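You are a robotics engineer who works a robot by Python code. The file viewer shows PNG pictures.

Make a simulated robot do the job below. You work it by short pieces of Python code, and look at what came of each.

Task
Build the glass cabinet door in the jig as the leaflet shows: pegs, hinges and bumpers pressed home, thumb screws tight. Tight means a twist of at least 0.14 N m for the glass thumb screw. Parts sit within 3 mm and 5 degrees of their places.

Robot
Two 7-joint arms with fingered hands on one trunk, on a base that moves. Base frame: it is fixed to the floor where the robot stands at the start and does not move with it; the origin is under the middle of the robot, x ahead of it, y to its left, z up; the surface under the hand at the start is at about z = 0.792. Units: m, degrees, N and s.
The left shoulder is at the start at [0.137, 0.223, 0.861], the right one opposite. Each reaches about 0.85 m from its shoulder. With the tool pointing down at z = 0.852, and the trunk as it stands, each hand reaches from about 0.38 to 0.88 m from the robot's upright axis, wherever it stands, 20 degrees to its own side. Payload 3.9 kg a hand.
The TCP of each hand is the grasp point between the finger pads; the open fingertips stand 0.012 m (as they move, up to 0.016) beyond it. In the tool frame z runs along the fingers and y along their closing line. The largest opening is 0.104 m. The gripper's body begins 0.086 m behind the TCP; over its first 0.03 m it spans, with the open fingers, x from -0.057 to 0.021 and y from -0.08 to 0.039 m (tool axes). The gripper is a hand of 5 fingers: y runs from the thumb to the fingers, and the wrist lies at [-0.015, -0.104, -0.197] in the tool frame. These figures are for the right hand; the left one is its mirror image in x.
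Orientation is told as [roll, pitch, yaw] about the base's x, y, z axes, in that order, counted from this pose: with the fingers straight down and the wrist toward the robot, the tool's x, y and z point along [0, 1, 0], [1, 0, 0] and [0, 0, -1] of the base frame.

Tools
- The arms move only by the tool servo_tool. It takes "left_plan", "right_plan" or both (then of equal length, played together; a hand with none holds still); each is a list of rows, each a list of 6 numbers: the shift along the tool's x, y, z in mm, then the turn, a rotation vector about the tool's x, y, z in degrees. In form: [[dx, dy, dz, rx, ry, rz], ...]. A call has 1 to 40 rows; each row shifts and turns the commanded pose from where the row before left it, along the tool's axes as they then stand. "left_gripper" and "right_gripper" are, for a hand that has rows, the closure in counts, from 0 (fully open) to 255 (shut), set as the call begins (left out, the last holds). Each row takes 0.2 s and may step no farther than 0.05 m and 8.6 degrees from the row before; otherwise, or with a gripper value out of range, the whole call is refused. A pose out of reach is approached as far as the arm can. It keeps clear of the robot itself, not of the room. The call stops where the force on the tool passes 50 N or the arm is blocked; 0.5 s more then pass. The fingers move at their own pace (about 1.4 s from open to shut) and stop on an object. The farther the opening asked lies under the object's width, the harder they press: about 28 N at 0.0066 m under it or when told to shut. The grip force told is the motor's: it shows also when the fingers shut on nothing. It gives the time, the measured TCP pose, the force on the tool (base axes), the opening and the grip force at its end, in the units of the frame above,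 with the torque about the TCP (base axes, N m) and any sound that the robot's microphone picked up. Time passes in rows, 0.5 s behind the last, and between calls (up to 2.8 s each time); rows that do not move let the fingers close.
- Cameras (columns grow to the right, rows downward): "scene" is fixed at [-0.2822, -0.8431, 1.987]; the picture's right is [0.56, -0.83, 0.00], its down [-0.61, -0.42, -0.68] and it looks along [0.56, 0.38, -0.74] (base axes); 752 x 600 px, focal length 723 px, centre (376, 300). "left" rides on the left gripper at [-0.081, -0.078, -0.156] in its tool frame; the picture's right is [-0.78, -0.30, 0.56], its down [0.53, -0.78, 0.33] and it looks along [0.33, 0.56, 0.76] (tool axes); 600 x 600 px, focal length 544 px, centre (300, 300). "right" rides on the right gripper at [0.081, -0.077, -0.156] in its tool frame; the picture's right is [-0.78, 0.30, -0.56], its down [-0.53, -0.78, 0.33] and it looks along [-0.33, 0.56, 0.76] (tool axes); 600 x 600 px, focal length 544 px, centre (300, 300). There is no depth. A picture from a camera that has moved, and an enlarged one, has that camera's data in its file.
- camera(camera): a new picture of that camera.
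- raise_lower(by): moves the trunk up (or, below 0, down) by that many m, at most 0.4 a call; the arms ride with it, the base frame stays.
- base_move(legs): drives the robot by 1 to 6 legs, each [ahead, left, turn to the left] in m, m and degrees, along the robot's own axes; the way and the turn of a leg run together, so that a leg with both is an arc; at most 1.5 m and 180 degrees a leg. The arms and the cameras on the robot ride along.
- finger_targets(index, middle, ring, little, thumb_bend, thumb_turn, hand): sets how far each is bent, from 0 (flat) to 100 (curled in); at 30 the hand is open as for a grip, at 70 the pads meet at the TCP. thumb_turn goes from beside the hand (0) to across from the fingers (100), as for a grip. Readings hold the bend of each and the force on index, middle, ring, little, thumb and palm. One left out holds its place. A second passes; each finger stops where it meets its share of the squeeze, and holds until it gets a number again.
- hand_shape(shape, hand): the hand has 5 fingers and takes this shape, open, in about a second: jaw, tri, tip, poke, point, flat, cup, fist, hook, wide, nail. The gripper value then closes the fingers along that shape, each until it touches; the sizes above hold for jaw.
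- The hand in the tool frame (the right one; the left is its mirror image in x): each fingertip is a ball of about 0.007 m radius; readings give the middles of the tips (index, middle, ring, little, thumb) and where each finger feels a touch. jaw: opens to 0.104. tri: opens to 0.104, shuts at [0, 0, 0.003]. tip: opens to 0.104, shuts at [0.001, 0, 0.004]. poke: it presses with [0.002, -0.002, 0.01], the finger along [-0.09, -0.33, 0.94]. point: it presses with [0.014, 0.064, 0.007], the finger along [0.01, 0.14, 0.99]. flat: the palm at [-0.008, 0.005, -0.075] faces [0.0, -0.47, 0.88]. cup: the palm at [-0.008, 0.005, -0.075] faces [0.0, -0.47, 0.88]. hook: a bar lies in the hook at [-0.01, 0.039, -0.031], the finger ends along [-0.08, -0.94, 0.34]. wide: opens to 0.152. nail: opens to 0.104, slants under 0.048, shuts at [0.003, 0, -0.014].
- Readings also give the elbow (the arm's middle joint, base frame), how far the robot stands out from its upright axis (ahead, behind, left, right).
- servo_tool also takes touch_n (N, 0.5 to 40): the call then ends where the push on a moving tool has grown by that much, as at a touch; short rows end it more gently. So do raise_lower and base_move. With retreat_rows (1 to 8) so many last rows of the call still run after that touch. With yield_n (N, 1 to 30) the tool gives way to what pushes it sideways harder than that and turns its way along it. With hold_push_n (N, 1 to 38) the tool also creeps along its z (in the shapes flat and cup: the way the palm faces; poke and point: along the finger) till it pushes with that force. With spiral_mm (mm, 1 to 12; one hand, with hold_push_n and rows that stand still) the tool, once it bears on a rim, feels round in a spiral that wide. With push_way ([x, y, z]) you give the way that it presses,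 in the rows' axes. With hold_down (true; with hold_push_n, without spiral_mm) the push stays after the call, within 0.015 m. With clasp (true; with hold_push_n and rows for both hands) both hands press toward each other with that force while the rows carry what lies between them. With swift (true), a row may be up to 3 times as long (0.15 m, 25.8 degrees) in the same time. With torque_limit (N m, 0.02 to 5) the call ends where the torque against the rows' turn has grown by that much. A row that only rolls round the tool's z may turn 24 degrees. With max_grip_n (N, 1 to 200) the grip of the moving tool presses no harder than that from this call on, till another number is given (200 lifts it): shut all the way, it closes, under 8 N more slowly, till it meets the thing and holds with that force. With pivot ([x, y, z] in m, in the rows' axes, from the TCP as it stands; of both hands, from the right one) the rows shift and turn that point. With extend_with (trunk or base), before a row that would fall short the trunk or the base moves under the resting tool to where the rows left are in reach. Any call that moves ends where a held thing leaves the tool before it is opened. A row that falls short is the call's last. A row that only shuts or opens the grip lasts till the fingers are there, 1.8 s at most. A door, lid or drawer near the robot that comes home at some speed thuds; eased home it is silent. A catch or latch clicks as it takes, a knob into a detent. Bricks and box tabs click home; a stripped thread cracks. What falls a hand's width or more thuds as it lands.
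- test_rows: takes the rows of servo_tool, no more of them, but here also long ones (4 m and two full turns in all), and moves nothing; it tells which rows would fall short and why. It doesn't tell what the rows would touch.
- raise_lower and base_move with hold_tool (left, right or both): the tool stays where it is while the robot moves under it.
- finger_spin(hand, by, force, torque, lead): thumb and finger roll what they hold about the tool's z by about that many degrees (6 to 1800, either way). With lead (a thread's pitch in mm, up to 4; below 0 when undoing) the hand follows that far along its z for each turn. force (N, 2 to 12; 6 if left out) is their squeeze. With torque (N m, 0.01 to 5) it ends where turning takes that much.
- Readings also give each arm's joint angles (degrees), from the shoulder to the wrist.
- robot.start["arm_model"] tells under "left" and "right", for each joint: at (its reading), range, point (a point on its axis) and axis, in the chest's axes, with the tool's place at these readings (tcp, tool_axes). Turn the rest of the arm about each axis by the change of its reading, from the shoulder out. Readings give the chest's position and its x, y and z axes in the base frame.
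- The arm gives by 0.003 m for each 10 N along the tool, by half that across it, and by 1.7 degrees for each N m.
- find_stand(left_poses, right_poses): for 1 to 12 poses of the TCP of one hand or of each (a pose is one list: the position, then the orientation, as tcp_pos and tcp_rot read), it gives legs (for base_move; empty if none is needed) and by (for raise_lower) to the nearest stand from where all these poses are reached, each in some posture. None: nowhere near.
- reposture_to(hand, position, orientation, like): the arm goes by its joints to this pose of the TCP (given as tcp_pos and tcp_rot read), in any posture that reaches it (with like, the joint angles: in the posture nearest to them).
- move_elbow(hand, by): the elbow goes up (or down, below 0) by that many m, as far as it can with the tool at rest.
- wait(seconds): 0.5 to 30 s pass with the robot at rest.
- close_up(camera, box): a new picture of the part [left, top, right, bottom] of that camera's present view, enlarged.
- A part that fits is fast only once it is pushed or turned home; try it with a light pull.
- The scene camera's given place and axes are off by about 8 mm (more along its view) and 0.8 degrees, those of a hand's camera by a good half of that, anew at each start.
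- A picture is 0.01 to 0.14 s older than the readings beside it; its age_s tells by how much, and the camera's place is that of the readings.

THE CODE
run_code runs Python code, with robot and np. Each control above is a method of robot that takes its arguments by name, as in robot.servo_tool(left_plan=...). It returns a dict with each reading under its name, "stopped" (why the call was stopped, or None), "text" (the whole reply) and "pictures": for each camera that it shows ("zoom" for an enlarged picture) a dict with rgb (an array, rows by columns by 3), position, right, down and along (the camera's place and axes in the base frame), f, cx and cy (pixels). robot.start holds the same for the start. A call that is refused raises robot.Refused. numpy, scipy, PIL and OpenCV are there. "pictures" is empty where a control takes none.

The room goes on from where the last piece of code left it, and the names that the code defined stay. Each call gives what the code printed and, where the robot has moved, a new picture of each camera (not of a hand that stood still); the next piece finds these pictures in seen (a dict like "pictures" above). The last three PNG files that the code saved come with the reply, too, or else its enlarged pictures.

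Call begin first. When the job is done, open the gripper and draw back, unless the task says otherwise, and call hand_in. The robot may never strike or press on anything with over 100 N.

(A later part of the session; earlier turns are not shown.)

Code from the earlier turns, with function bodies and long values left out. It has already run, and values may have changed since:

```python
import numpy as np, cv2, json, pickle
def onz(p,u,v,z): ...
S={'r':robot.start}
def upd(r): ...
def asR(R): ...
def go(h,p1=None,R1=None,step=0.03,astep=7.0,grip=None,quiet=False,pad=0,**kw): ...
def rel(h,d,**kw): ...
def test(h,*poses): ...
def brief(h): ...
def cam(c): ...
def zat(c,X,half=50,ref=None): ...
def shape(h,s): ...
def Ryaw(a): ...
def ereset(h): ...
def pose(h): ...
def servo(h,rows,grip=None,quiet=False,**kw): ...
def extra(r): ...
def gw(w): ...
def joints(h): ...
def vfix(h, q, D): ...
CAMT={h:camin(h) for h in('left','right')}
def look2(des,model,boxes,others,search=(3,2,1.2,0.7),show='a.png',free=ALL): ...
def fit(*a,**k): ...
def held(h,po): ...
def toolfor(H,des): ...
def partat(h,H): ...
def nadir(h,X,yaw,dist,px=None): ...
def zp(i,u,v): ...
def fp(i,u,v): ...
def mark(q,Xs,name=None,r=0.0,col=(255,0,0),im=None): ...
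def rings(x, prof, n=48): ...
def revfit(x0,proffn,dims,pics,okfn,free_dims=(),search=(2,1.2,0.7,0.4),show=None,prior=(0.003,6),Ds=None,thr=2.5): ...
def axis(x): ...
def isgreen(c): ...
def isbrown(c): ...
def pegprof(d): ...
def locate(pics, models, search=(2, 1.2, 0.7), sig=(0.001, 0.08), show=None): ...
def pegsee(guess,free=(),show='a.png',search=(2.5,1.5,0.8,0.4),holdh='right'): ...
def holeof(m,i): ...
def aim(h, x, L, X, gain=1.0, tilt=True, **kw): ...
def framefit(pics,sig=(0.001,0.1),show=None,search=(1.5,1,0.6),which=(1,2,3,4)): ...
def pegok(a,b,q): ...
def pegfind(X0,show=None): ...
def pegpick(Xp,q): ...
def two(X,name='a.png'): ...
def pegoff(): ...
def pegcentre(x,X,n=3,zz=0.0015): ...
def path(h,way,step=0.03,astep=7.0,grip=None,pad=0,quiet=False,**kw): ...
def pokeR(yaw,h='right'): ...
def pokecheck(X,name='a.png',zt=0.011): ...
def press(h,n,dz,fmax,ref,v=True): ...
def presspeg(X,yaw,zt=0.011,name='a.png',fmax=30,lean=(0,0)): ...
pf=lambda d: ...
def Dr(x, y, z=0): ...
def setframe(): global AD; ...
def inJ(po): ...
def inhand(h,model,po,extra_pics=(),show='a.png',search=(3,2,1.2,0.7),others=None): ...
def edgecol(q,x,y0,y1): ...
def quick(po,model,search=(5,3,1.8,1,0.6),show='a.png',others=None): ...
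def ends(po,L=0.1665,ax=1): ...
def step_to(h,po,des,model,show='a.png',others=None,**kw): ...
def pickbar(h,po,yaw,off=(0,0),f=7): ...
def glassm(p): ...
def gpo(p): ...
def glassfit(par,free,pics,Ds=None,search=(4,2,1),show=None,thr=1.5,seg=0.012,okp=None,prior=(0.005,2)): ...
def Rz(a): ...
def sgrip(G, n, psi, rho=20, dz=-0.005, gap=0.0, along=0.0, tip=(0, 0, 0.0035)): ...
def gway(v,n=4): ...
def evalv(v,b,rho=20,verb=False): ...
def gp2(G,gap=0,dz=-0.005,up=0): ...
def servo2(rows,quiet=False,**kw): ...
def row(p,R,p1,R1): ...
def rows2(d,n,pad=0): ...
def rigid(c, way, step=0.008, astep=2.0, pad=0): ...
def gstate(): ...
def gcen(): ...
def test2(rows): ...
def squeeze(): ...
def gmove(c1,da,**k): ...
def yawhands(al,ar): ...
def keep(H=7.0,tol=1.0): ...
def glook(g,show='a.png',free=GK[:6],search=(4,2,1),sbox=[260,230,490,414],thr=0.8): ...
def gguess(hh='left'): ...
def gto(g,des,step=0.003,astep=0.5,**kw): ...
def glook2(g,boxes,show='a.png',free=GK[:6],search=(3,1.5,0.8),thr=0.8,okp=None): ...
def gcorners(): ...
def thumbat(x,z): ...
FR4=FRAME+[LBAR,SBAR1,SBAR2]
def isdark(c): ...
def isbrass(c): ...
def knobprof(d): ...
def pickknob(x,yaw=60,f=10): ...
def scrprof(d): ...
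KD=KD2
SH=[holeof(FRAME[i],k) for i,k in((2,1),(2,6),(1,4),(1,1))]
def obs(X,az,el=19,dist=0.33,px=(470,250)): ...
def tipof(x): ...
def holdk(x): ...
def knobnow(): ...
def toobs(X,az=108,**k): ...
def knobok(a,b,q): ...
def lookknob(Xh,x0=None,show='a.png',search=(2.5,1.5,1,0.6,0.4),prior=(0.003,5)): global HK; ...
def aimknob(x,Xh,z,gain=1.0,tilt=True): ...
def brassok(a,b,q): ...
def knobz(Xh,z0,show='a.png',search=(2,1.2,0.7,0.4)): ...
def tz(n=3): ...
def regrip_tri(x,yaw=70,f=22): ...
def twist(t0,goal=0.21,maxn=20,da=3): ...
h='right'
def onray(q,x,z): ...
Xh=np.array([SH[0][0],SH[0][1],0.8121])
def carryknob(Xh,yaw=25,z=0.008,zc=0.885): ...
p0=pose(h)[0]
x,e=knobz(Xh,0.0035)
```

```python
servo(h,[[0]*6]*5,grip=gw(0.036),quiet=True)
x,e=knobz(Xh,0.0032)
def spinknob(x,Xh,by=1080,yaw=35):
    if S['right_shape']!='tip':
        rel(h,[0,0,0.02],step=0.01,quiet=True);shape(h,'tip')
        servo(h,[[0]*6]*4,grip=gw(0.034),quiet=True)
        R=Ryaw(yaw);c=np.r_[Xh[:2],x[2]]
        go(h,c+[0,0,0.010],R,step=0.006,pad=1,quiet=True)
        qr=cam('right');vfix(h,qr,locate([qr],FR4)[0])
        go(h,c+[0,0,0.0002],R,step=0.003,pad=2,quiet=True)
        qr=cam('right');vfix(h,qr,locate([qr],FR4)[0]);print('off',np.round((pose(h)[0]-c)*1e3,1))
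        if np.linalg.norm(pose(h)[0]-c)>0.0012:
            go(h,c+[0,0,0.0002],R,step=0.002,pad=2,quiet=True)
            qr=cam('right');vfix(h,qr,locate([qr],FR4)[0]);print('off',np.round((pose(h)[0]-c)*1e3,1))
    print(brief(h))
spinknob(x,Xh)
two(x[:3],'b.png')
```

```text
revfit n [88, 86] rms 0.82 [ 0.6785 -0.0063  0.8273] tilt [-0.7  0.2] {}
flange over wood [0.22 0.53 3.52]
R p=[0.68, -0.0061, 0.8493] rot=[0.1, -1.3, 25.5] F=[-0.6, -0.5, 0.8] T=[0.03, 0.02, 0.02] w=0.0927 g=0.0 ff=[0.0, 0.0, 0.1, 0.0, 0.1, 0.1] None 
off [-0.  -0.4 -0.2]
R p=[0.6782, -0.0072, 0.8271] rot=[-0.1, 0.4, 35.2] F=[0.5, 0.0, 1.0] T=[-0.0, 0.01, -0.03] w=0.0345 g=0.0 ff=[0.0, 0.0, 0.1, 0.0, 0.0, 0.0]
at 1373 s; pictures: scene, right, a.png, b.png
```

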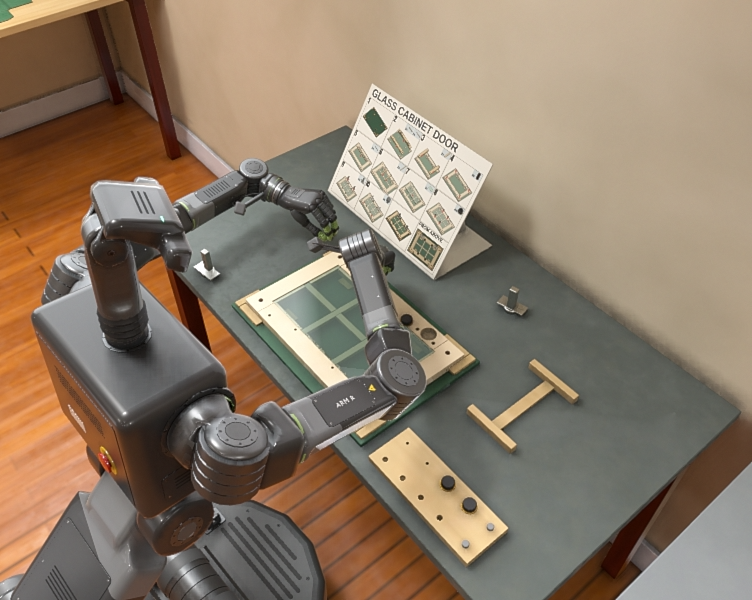

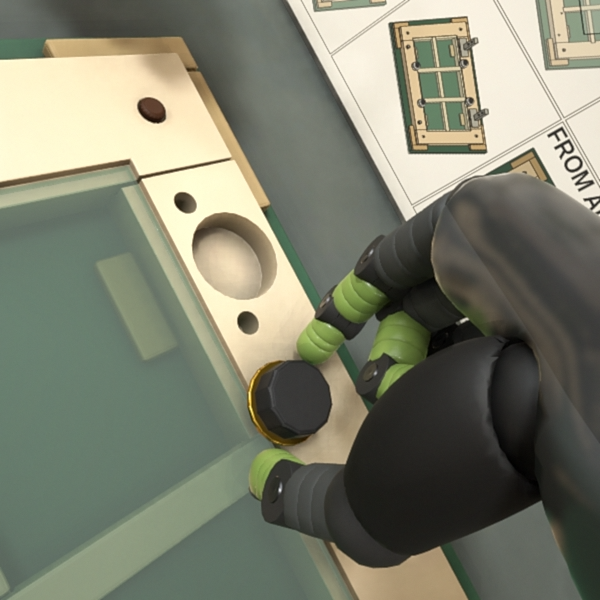

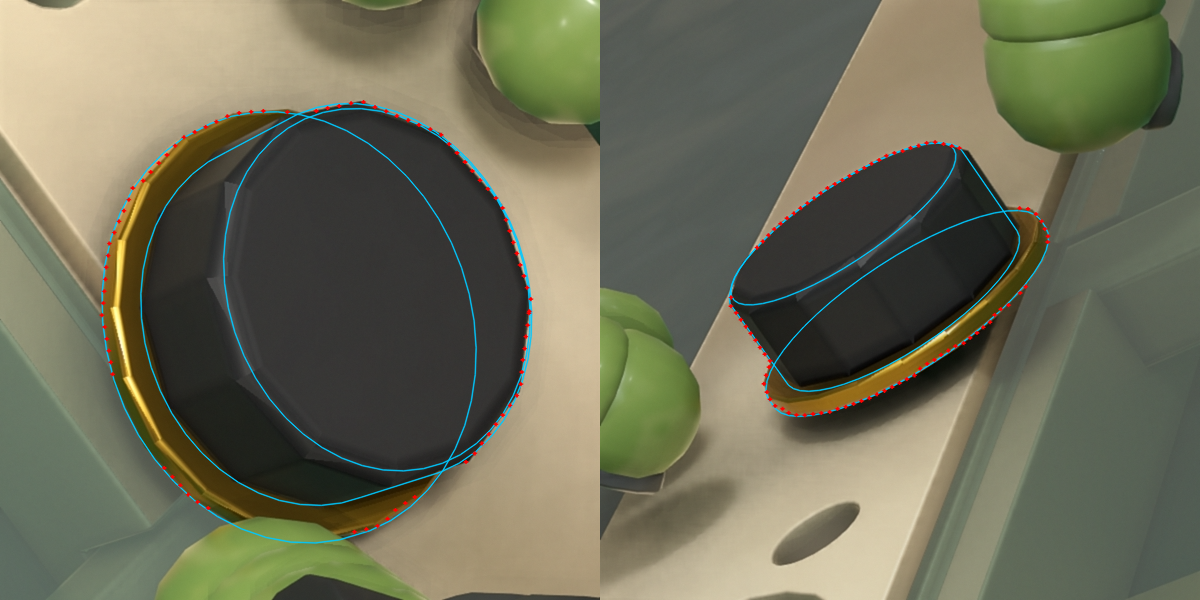

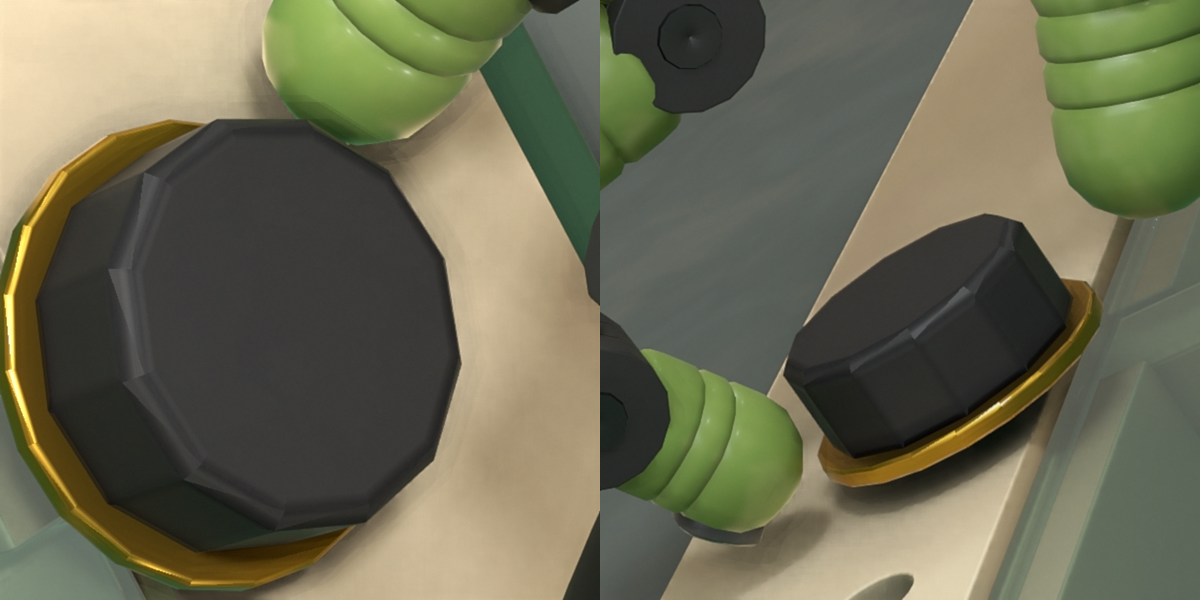

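```python
r=robot.finger_spin(hand='right',by=1440,force=6,lead=0.9,torque=0.08);upd(r);print(extra(r));print(r['text'][:500])
ereset(h)
x,e=knobz(Xh,0.0008)
```

```text
fingers rolled: 1065.0 | strokes: 28 | stopped: the twist at the wrist rose to the torque asked for
time: 1443.0
left_tcp_pos: [0.7062, -0.0388, 0.8494]
left_tcp_rot: [0.2, -40.0, -83.4]
left_force: [-0.6, -0.4, -0.4]
left_mean force: [0.12, -0.15, -0.11]
left_torque: [-0.01, 0.0, -0.01]
left_width: 0.0109
left_grip_force: 0.1
left_shape: tri
left_bend: [65.0, 66.0, 95.0, 96.0, 66.0, 100.0]
left_finger forces: [0.0, 0.0, 0.0, 0.0, 0.0, 0.1]
left_fingertips: [[-0.0098, 0.0126, 0.0037], [0.0089, 0.0131, 0.004], [0.0246, -0.007, -0.0552], [0.0362, -0.0084, -0.0616], [0.0001, -0.0142, 0.003]]
left
revfit n [74, 96] rms 0.78 [ 0.6786 -0.0063  0.824 ] tilt [-1.2  0.6] {}
flange over wood [0.34 0.52 0.21]
at 1443 s; pictures: scene, right, a.png
```

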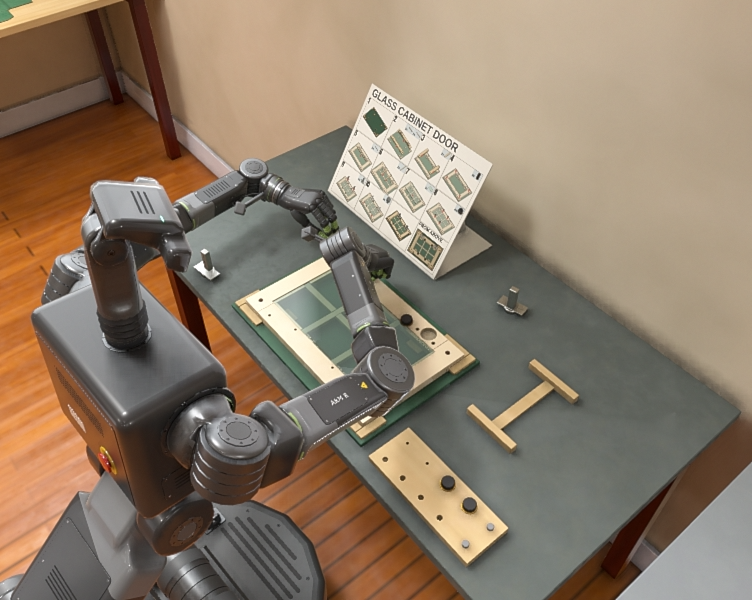

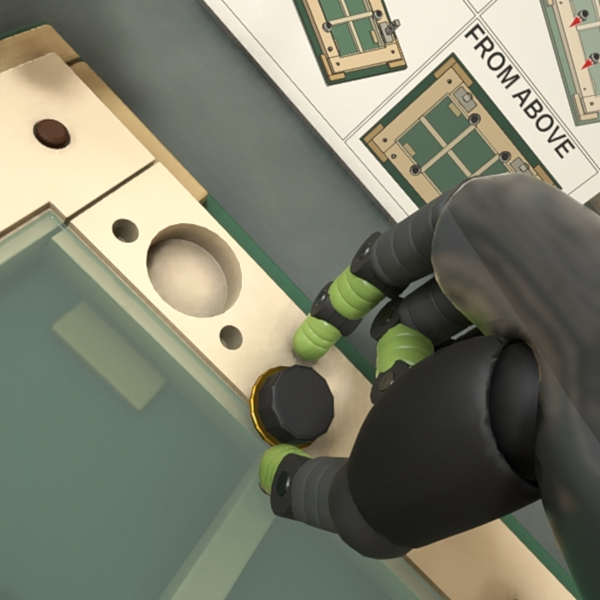

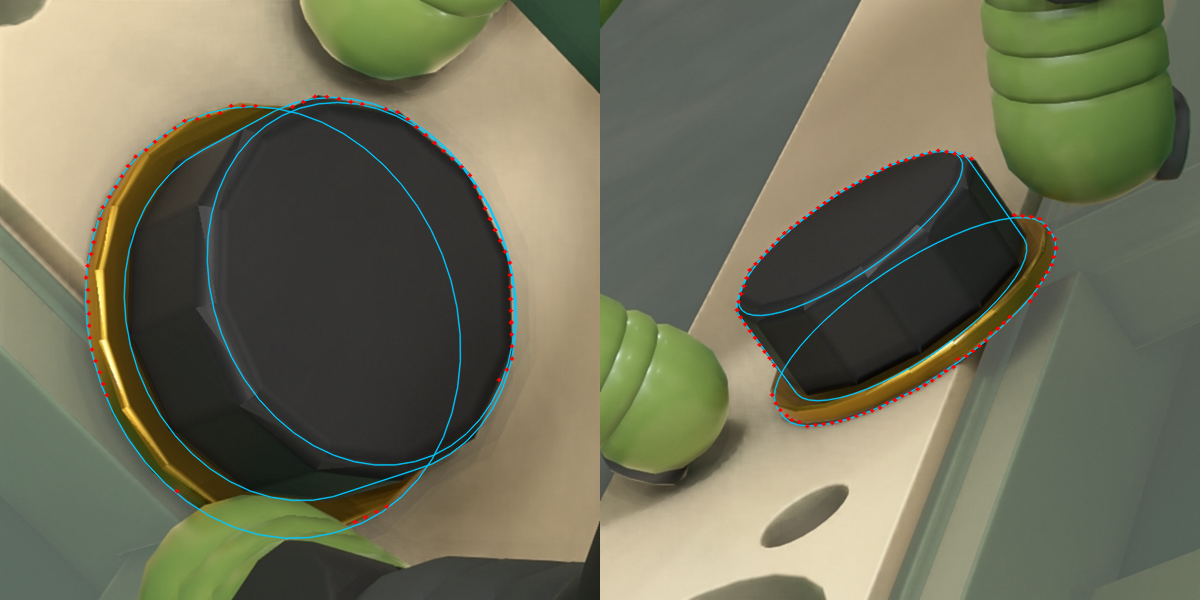

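```python
t0=regrip_tri(x,yaw=60)
t=twist(t0,goal=0.175,da=2)
print('hold',tz(4)-t0)
two(x[:3]-[0,0,0.005],'b.png')
```

```text
R p=[0.6787, -0.0056, 0.8438] rot=[0.3, -0.6, 15.6] F=[0.6, -0.7, -0.6] T=[-0.0, -0.02, 0.0] w=0.0961 g=0.0 ff=[0.0, 0.0, 0.0, 0.1, 0.1, 0.0] None 
R p=[0.6782, -0.0071, 0.8252] rot=[0.0, -0.0, 60.0] F=[0.9, -0.6, -0.7] T=[-0.0, -0.02, 0.02] w=0.0369 g=0.1 ff=[0.0, 0.1, 0.1, 0.0, 0.1, 0.0]
R p=[0.6777, -0.0079, 0.8254] rot=[0.0, -0.1, 60.0] F=[-1.0, -0.2, 0.8] T=[0.01, -0.03, 0.04] w=0.0176 g=22.2 ff=[8.7, 9.6, 0.0, 0.0, 20.2, 0.0]  
[[0.0062, 0.0133, 0.0036], [-0.0087, 0.0127, 0.004], None, None, [0.0008, -0.0109, 0.0019]]
2 T 0.078 F [ 0.1 -0.6  1.3] g 21.9 [8.9, 10.6, 0.0, 0.1, 20.7, 0.0] 
4 T 0.128 F [-0.5 -0.1  0.6] g 21.8 [10.6, 10.9, 0.0, 0.0, 21.0, 0.0] 
6 T 0.184 F [0.8 2.4 0. ] g 22.0 [12.8, 11.9, 0.0, 0.1, 20.2, 0.0] 
hold 0.2225000000000001
at 1459 s; pictures: scene, right, b.png
```

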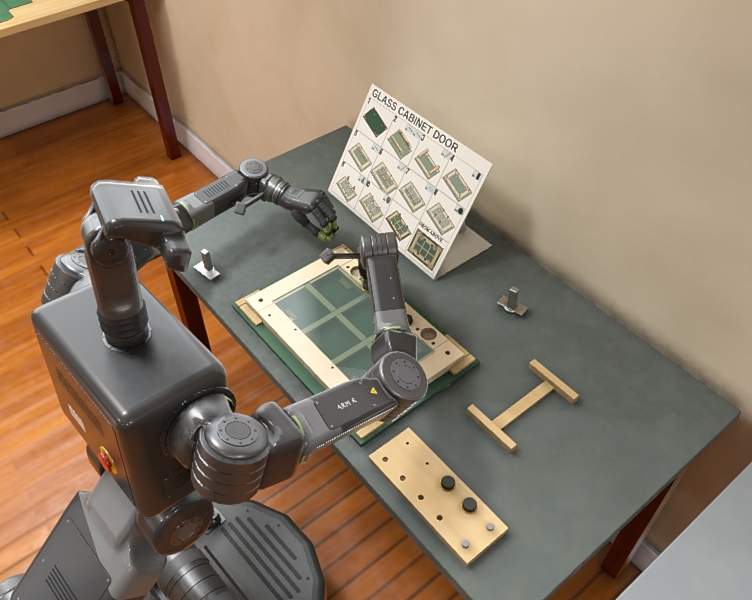

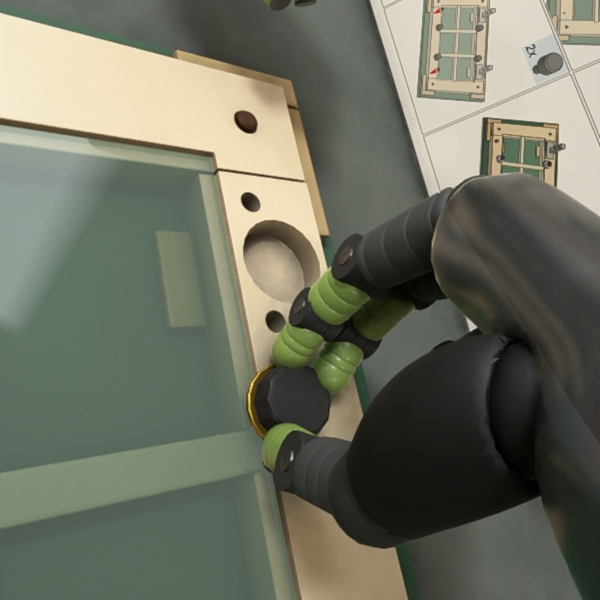

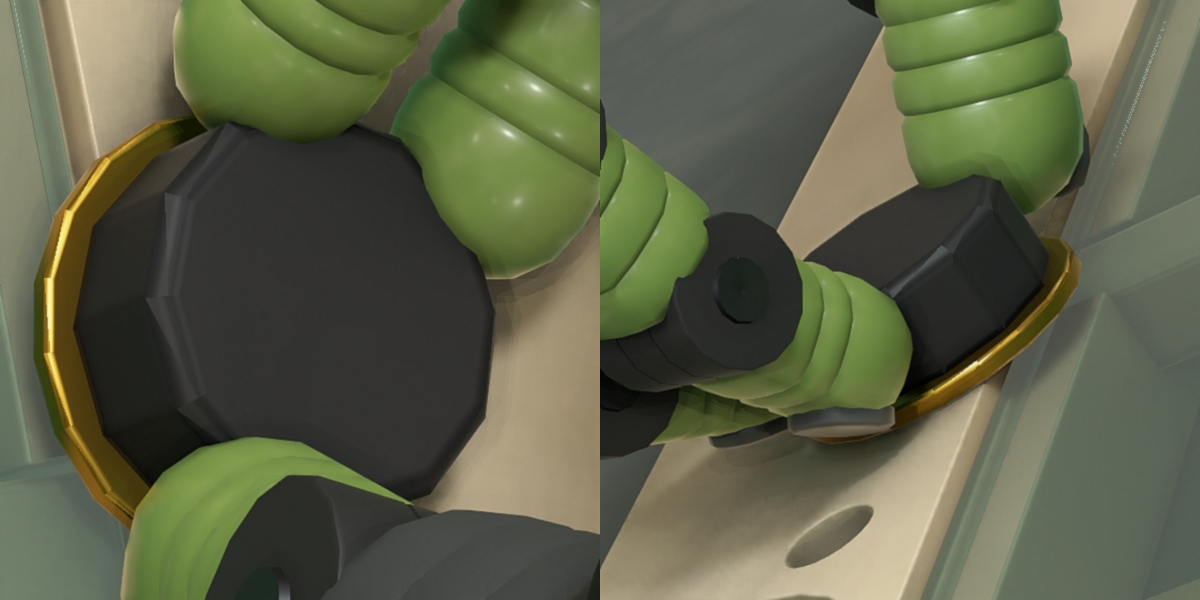

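```python
r=servo(h,[[0]*6]*6,grip=gw(0.040));print(tz(3)-t0)
rel(h,[0,0,0.05],step=0.012,quiet=True)
two(x[:3]-[0,0,0.005],'b.png')
for k in (2,3):
    Xn=SH[k]
    for az in (60,75,90,105):
        P,rp=obs(Xn,az);t=test('left',(P+[0,0,0.03],rp),(P,rp))
        R=asR(rp);print(k,az,np.round(P,3),np.round(rp),'cam',np.round(P+R@CAMT['left'][0],3),'wrist',np.round(P+R@[0.015,-0.104,-0.197],3),t['text'][:80].replace('\n',' '))
    for yaw in (10,25,35,60):
        t=test(h,(np.array([0.55,-0.3,0.88]),Ryaw(50)),(Xn+[0,0,0.05],Ryaw(yaw)),(Xn+[0,0,0.01],Ryaw(yaw)));print(k,yaw,t['text'][:100].replace('\n',' '))
```

```text
R p=[0.6764, -0.0081, 0.8262] rot=[0.1, 0.1, 54.5] F=[-0.3, -0.3, -0.4] T=[-0.02, 0.0, -0.01] w=0.0408 g=0.1 ff=[0.0, 0.1, 0.0, 0.0, 0.0, 0.0]  
0.0075000000000000015
test 8 left hand would fall short: row 4, 5, 6, 7, 8 (row 4: the arm is stretched; short by 0.006 m and 4.0 degrees; the last pose is in reach with the trunk moved by -0.15 m; with extend_with the robot looks for a place from which the rows are in reach)
left fingertips at the last pose, as now bent (base frame): [[0.6, -0.095, 0.854], [0.612, -0.108, 0.854], [0.662, -0.085, 0.887], [0.673, -0.09, 0.892], [0.622, -0.088, 0.838]]
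2 60 [0.618 0.08  0.849] [   0.  -40. -122.] cam [0.635 0.265 0.921] wrist [0.741 0.246 0.933] left hand would fall short: row 4, 5, 6, 7, 8 (row 4: the arm is stretched; shor
test 6 every row is in reach
left fingertips at the last pose, as now bent (base frame): [[0.584, -0.06, 0.854], [0.599, -0.07, 0.855], [0.642, -0.034, 0.887], [0.654, -0.036, 0.892], [0.604, -0.047, 0.838]]
2 75 [0.591 0.113 0.849] [   0.  -40. -107.] cam [0.56  0.296 0.921] wrist [0.667 0.305 0.933] every row is in reach left fingertips at the last pose, as now bent (base frame)
test 5 every row is in reach
left fingertips at the last pose, as now bent (base frame): [[0.56, -0.03, 0.854], [0.577, -0.036, 0.854], [0.609, 0.01, 0.887], [0.621, 0.011, 0.891], [0.576, -0.013, 0.838]]
2 90 [0.557 0.138 0.849] [  0. -40. -92.] cam [0.479 0.307 0.921] wrist [0.58  0.343 0.933] every row is in reach left fingertips at the last pose, as now bent (base frame)
test 5 every row is in reach
left fingertips at the last pose, as now bent (base frame): [[0.529, -0.007, 0.854], [0.547, -0.008, 0.854], [0.566, 0.044, 0.887], [0.577, 0.049, 0.891], [0.539, 0.013, 0.838]]
2 105 [0.517 0.153 0.849] [  0. -40. -77.] cam [0.398 0.296 0.921] wrist [0.487 0.358 0.933] every row is in reach left fingertips at the last pose, as now bent (base frame)
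test 15 every row is in reach
right fingertips at the last pose, as now bent (base frame): [[0.488, -0.13, 0.816], [0.486, -0.148, 0.816], [0.45, -0.16, 0.876], [0.447, -0.171, 0.882], [0.432, -0.133, 0.817]]
2 10 every row is in reach right fingertips at the last pose, as now bent (base frame): [[0.488, -0.13, 0
test 15 every row is in reach
right fingertips at the last pose, as now bent (base frame): [[0.485, -0.123, 0.816], [0.488, -0.141, 0.816], [0.456, -0.162, 0.876], [0.456, -0.173, 0.882], [0.432, -0.14, 0.817]]
2 25 every row is in reach right fingertips at the last pose, as now bent (base frame): [[0.485, -0.123, 
test 15 every row is in reach
right fingertips at the last pose, as now bent (base frame): [[0.482, -0.119, 0.816], [0.488, -0.136, 0.816], [0.461, -0.162, 0.876], [0.463, -0.173, 0.882], [0.433, -0.145, 0.817]]
2 35 every row is in reach right fingertips at the last pose, as now bent (base frame): [[0.482, -0.119, 
test 15 every row is in reach
right fingertips at the last pose, as now bent (base frame): [[0.473, -0.111, 0.816], [0.485, -0.124, 0.816], [0.472, -0.159, 0.876], [0.478, -0.168, 0.882], [0.439, -0.155, 0.817]]
2 60 every row is in reach right fingertips at the last pose, as now bent (base frame): [[0.473, -0.111, 
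test 8 left hand would fall short: row 7, 8 (row 7: joint 6 at its end (1 is at the shoulder); short by 0.016 m and 4.0 degrees; the last pose is in reach with the trunk moved by -0.15 m; with extend_with the robot looks for a place from which the rows are in reach)
left fingertips at the last pose, as now bent (base frame): [[0.563, -0.221, 0.855], [0.575, -0.235, 0.855], [0.625, -0.211, 0.887], [0.636, -0.216, 0.892], [0.585, -0.214, 0.838]]
3 60 [ 0.617 -0.052  0.849] [   0.  -40. -122.] cam [0.634 0.134 0.921] wrist [0.74  0.115 0.933] left hand would fall short: row 7, 8 (row 7: joint 6 at its end (1 is at the sho
test 6 every row is in reach
left fingertips at the last pose, as now bent (base frame): [[0.547, -0.186, 0.854], [0.562, -0.196, 0.854], [0.605, -0.16, 0.887], [0.617, -0.162, 0.892], [0.567, -0.173, 0.838]]
3 75 [ 0.59  -0.019  0.849] [   0.  -40. -107.] cam [0.559 0.165 0.921] wrist [0.666 0.174 0.933] every row is in reach left fingertips at the last pose, as now bent (base frame)
test 6 every row is in reach
left fingertips at the last pose, as now bent (base frame): [[0.523, -0.156, 0.854], [0.54, -0.162, 0.854], [0.572, -0.116, 0.887], [0.584, -0.115, 0.892], [0.538, -0.139, 0.838]]
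3 90 [0.556 0.006 0.849] [  0. -40. -92.] cam [0.478 0.175 0.921] wrist [0.579 0.212 0.933] every row is in reach left fingertips at the last pose, as now bent (base frame)
test 6 every row is in reach
left fingertips at the last pose, as now bent (base frame): [[0.492, -0.133, 0.854], [0.51, -0.134, 0.854], [0.529, -0.082, 0.887], [0.54, -0.077, 0.891], [0.502, -0.113, 0.838]]
3 105 [0.516 0.022 0.849] [  0. -40. -77.] cam [0.397 0.165 0.921] wrist [0.486 0.226 0.933] every row is in reach left fingertips at the last pose, as now bent (base frame)
test 13 every row is in reach
right fingertips at the last pose, as now bent (base frame): [[0.45, -0.256, 0.817], [0.448, -0.274, 0.817], [0.412, -0.286, 0.877], [0.409, -0.297, 0.883], [0.394, -0.259, 0.817]]
3 10 every row is in reach right fingertips at the last pose, as now bent (base frame): [[0.45, -0.256, 0
test 12 every row is in reach
right fingertips at the last pose, as now bent (base frame): [[0.447, -0.249, 0.817], [0.45, -0.267, 0.817], [0.419, -0.287, 0.877], [0.418, -0.299, 0.883], [0.394, -0.266, 0.817]]
3 25 every row is in reach right fingertips at the last pose, as now bent (base frame): [[0.447, -0.249, 
test 12 every row is in reach
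right fingertips at the last pose, as now bent (base frame): [[0.445, -0.245, 0.817], [0.45, -0.262, 0.817], [0.423, -0.288, 0.877], [0.425, -0.299, 0.883], [0.395, -0.271, 0.817]]
3 35 every row is in reach right fingertips at the last pose, as now bent (base frame): [[0.445, -0.245, 
test 12 every row is in reach
right fingertips at the last pose, as now bent (base frame): [[0.435, -0.237, 0.817], [0.448, -0.25, 0.817], [0.434, -0.285, 0.877], [0.44, -0.294, 0.883], [0.402, -0.281, 0.818]]
3 60 every row is in reach right fingertips at the last pose, as now bent (base frame): [[0.435, -0.237,
at 1464 s; pictures: scene, right, b.png
```

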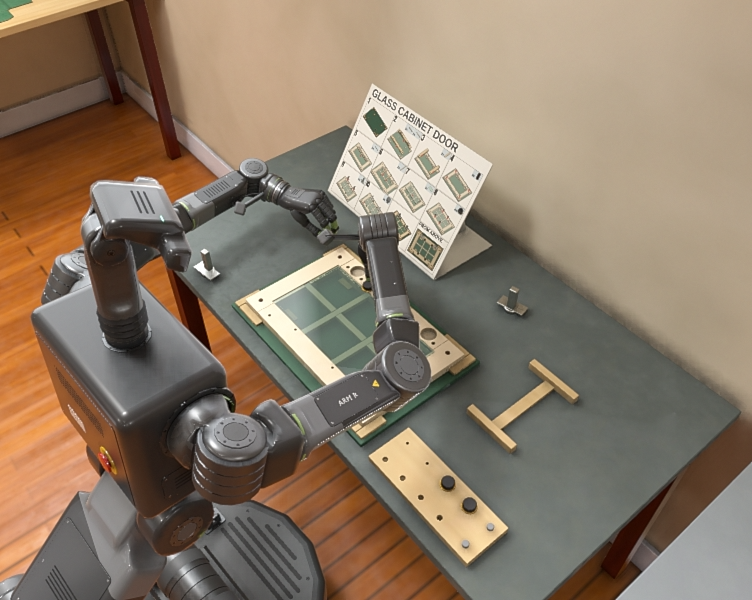

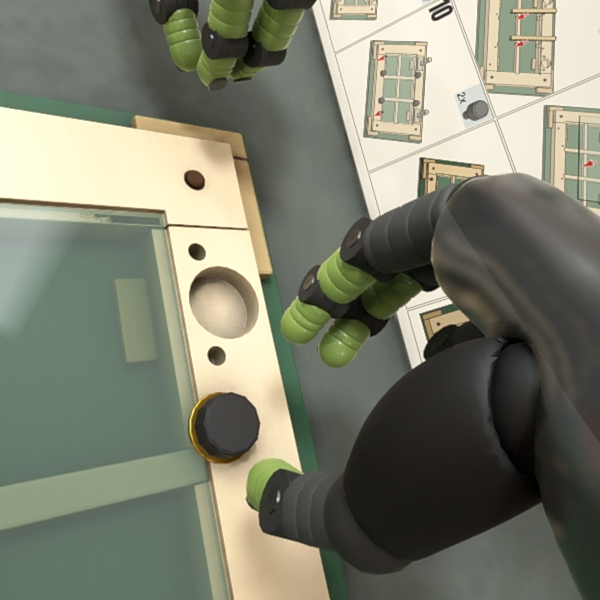

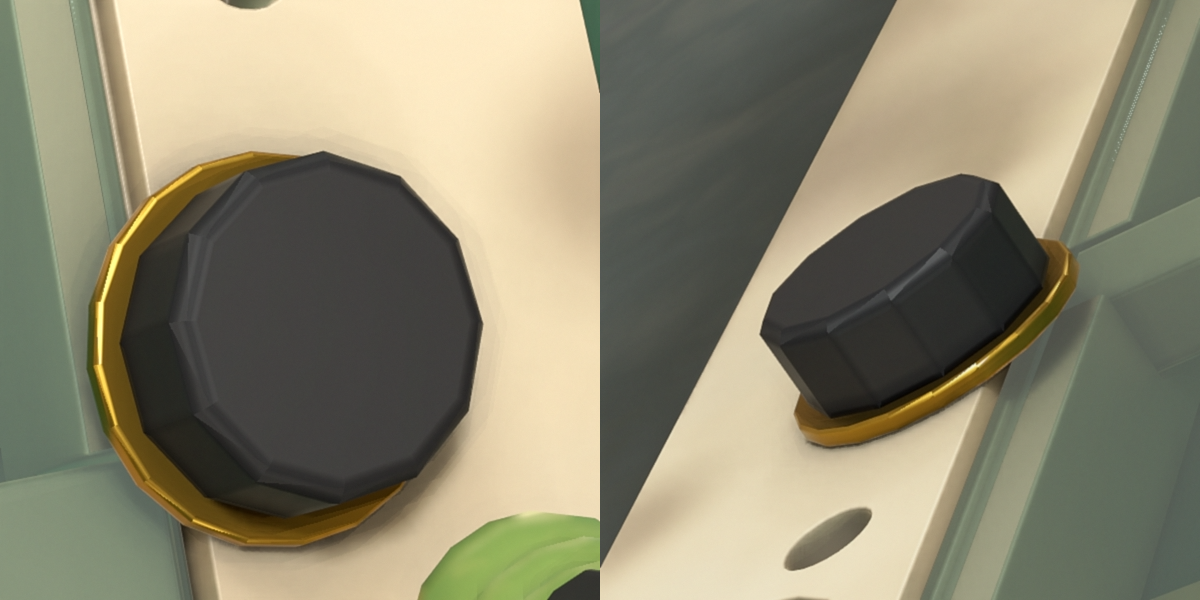

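```python
def fetchlook(X2):
    p,_=pose(h)
    r=path(h,[(np.r_[p[:2],max(p[2],0.88)],None),(X2+[0,0,0.075],Ryaw(60)),(X2+[0,0,0.045],Ryaw(60))],grip=gw(0.040),pad=2)
    q=cam('right');z=zat('right',X2,70,q)
    x,_=revfit(list(X2)+[0,0],knobprof,KD,[z],knobok,show='a.png',prior=(0.003,2),search=(3,2,1.2,0.7,0.4))
    xx=onray(z,x,0.8085);print(np.round(xx,4));return np.r_[xx,0,0]
xk=fetchlook(np.array([0.4845,-0.4716,0.8085]))
```

```text
R p=[0.4849, -0.4714, 0.8527] rot=[-0.0, -0.2, 59.7] F=[-0.4, 0.2, -0.3] T=[-0.0, -0.03, 0.0] w=0.0408 g=0.0 ff=[0.0, 0.0, 0.0, 0.1, 0.1, 0.0]  
revfit n [84] rms 1.23 [ 0.4925 -0.4714  0.7968] tilt [ 3.4 10.9] {}
[ 0.4859 -0.473   0.8085]
at 1469 s; pictures: scene, right, a.png
```

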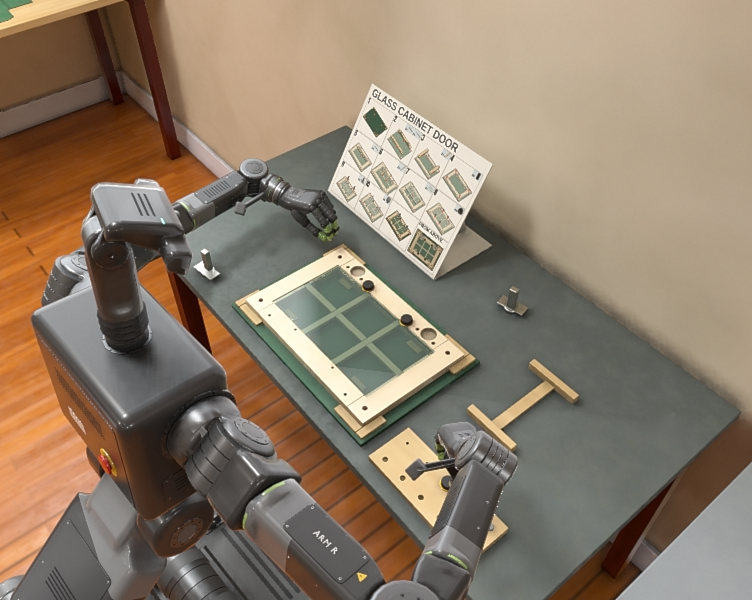

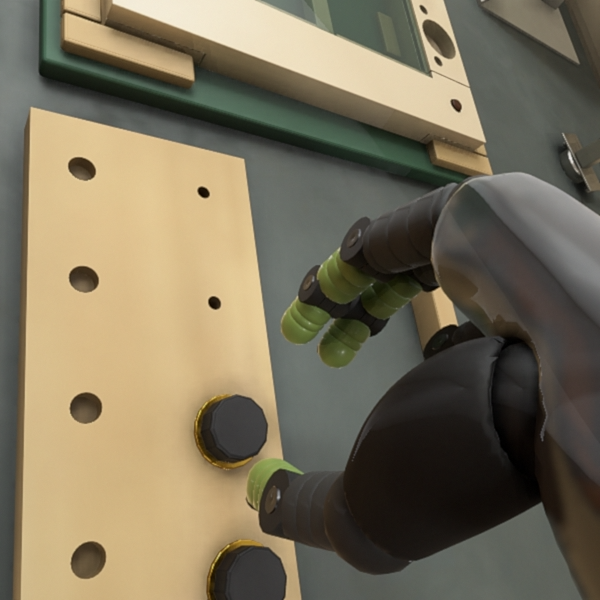

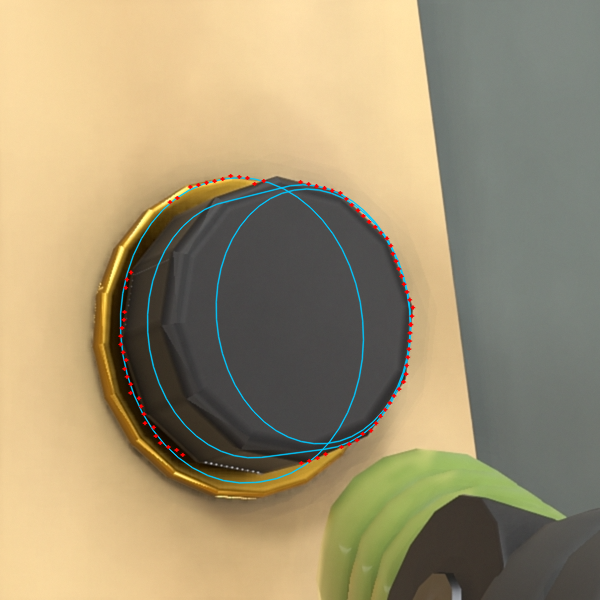

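```python
X2=np.array([0.4845,-0.4716,0.8085]);q=cam('right');z=zat('right',X2,70,q)
g=onz(z,290,318,0.8085);print(g)
x,_=revfit(list(g)+[0,0],knobprof,KD,[z],knobok,show='a.png',prior=(0.001,1),search=(2,1.2,0.7,0.4))
xk=np.r_[onray(z,x,0.8085),0,0];print(xk)
assert np.linalg.norm(xk[:3]-g)<0.001
pickknob(xk,yaw=60,f=10)
```

```text
[ 0.4831487  -0.47307803  0.8085    ]
revfit n [108] rms 0.75 [ 0.4846 -0.4726  0.8068] tilt [-0.2 -0.5] {}
[ 0.48367964 -0.47284839  0.8085      0.          0.        ]
R p=[0.4804, -0.4715, 0.8086] rot=[0.0, -0.3, 60.0] F=[-1.0, 0.0, 1.1] T=[0.01, 0.01, -0.05] w=0.0406 g=0.0 ff=[0.0, 0.5, 0.1, 0.0, 0.3, 0.0] STOP:stopped in row 14 (right hand): the force on the tool changed by as much as was asked; the commanded pose now lies on the row's line, as far along as the tool got stopped in row 14 (right hand): the force on the tool changed by as much as was asked; the commanded pose now lies on the row's line, as far along as the tool got
touch at [-0.00331977  0.00139002  0.0001    ] [0.0, 0.5, 0.1, 0.0, 0.3, 0.0]
R p=[0.4814, -0.4712, 0.8102] rot=[0.0, -0.3, 60.0] F=[0.6, 1.5, 0.2] T=[-0.01, -0.05, -0.02] w=0.0177 g=8.9 ff=[3.5, 5.5, 0.0, 0.0, 7.3, 0.1]  
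[[0.0054, 0.0086, 0.0036], [-0.0067, 0.0117, 0.0069], None, None, [-0.0011, -0.0123, 0.0028]] [-0.00223922  0.0016682   0.0016689 ]
R p=[0.4818, -0.4717, 0.8473] rot=[-0.0, -0.3, 60.0] F=[0.2, 0.2, -1.3] T=[-0.02, 0.01, -0.03] w=0.0177 g=10.1 ff=[3.6, 5.5, 0.0, 0.0, 8.8, 0.0]
at 1480 s; pictures: scene, right, a.png
```

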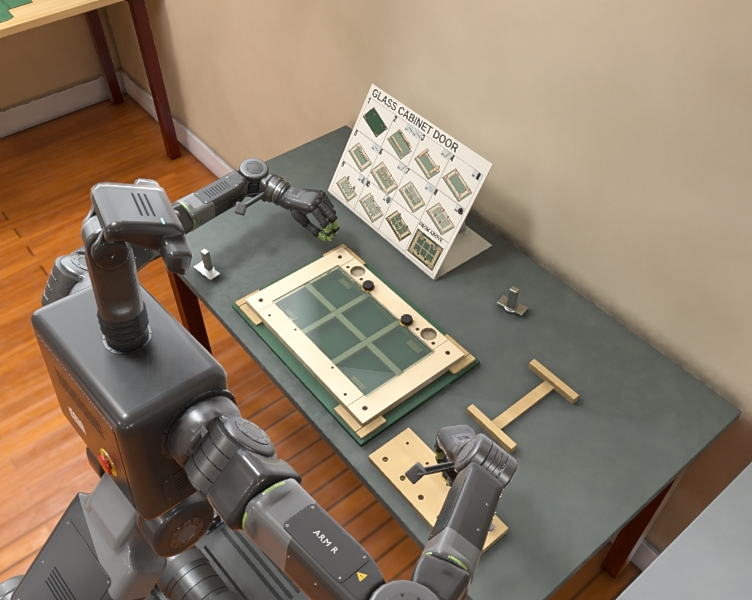

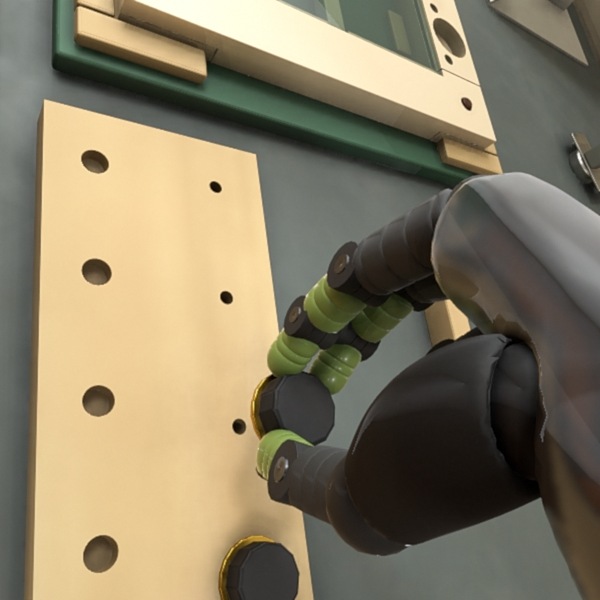

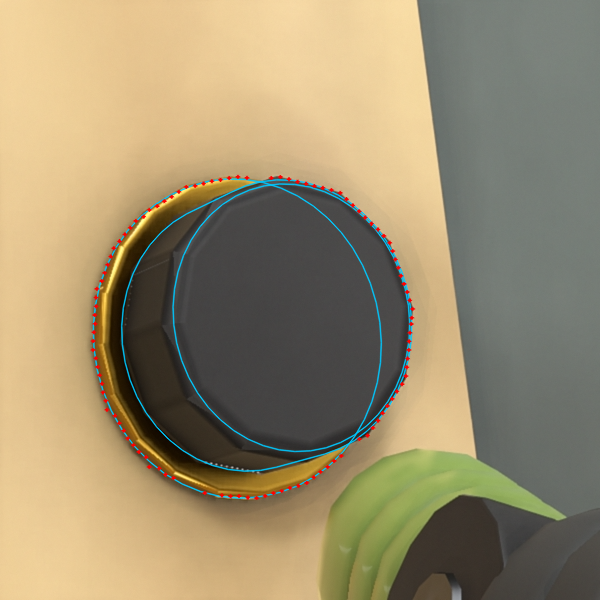

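```python
HK=(np.array([-0.0014,-0.0005,0.0005]),np.array([0,0,-1.]))
Xh=SH[2].copy()
print(toobs(Xh,az=92))
r=carryknob(Xh);joints(h)
x,e=lookknob(Xh,search=(4,2.5,1.5,1,0.6,0.4))
```

```text
test 6 every row is in reach
left fingertips at the last pose, as now bent (base frame): [[0.557, -0.027, 0.854], [0.574, -0.032, 0.854], [0.604, 0.015, 0.887], [0.616, 0.017, 0.891], [0.571, -0.009, 0.838]]
L p=[0.5512, 0.1402, 0.8492] rot=[0.2, -39.9, -90.3] F=[-0.4, 0.4, 0.1] T=[-0.02, 0.02, 0.0] w=0.0109 g=0.1 ff=[0.1, 0.0, 0.0, 0.0, 0.0, 0.0]  
left [47.3, 50.2, -37.6, 67.8, 136.3, -88.9, -91.2] elbow [0.264 0.336 0.953]
True
R p=[0.4773, -0.0028, 0.8413] rot=[-0.1, 0.1, 24.9] F=[0.4, -0.9, 0.5] T=[-0.01, -0.0, 0.01] w=0.0168 g=10.3 ff=[3.3, 6.2, 0.0, 0.0, 8.9, 0.0]  
right [72.5, 4.7, -81.8, 110.7, 33.3, -94.9, 74.1] elbow [ 0.446 -0.353  0.974]
revfit n [51, 53] rms 0.79 [ 0.4775 -0.005   0.8391] tilt [0.2 1.4] {}
tip - hole [-1.95 -0.17  5.31] tilt [0.2 1.4]
at 1488 s; pictures: scene, right, left, a.png
```

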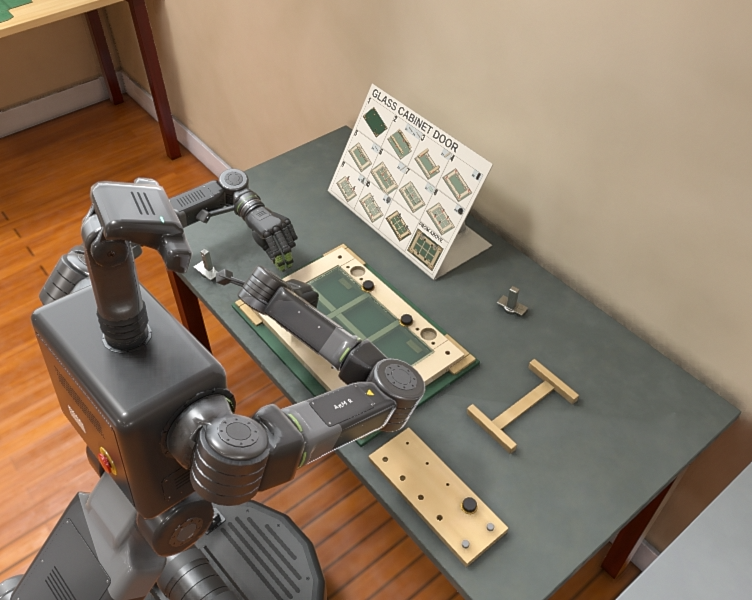

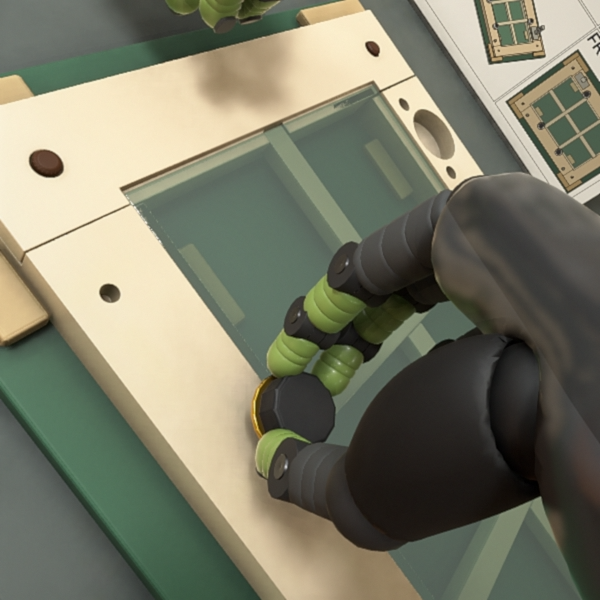

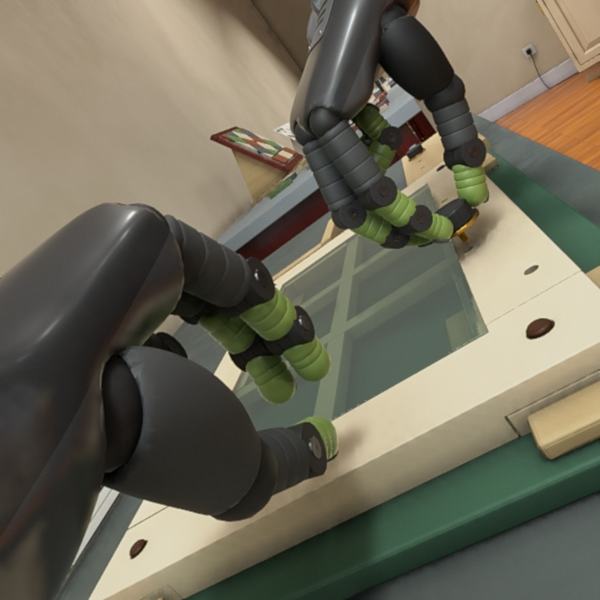

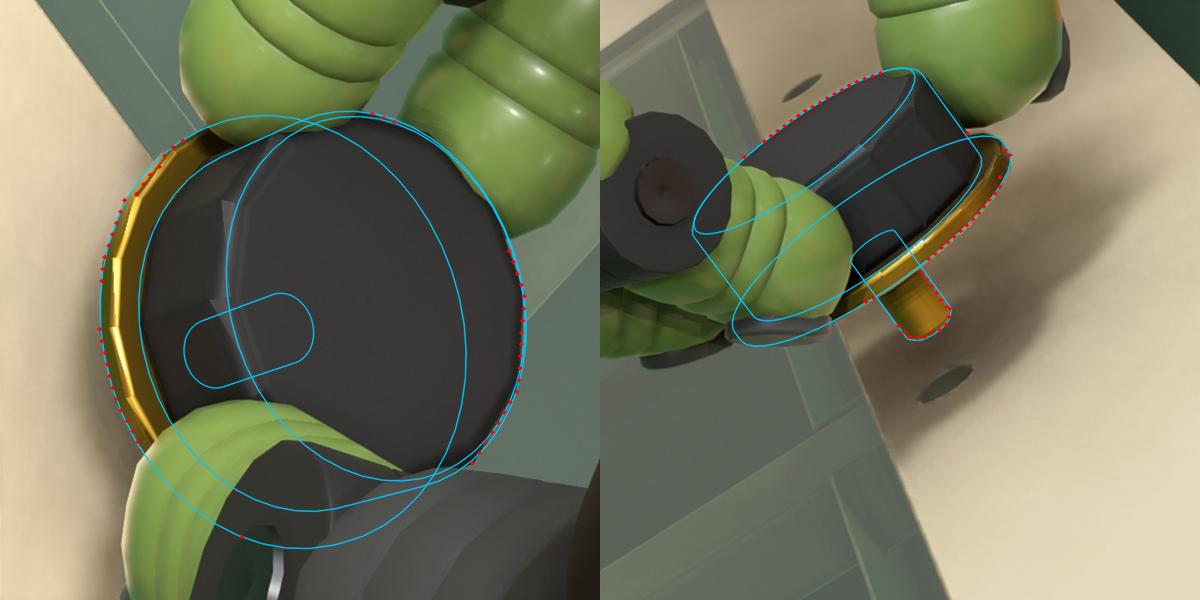

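```python
print([j['range'] for j in robot.start['arm_model']['right']['joints']] if 'joints' in robot.start['arm_model']['right'] else robot.start['arm_model']['right'].keys())
aimknob(x,Xh,0.0025,1.0)
x,e=lookknob(Xh)
for i in range(2):
    if np.hypot(*e[:2])>0.0004 or e[2]>0.003:
        aimknob(x,Xh,0.0017,0.8);x,e=lookknob(Xh)
joints(h)
```

```text
dict_keys(['at', 'range', 'point', 'axis', 'slides', 'tcp', 'tool_axes'])
revfit n [50, 56] rms 0.81 [ 0.4796 -0.0059  0.8355] tilt [-0.1  0. ] {}
tip - hole [ 0.63 -1.2   1.65] tilt [-0.1  0. ]
revfit n [50, 58] rms 0.83 [ 0.4793 -0.0056  0.8356] tilt [0. 0.] {}
tip - hole [ 0.37 -0.83  1.77] tilt [0. 0.]
revfit n [49, 55] rms 0.79 [ 0.4788 -0.0049  0.8354] tilt [0.7 0.3] {}
tip - hole [-0.29  0.13  1.55] tilt [0.7 0.3]
right [72.9, 4.6, -83.5, 110.6, 32.2, -94.3, 75.0] elbow [ 0.445 -0.35   0.977]
at 1490 s; pictures: scene, right, a.png
```

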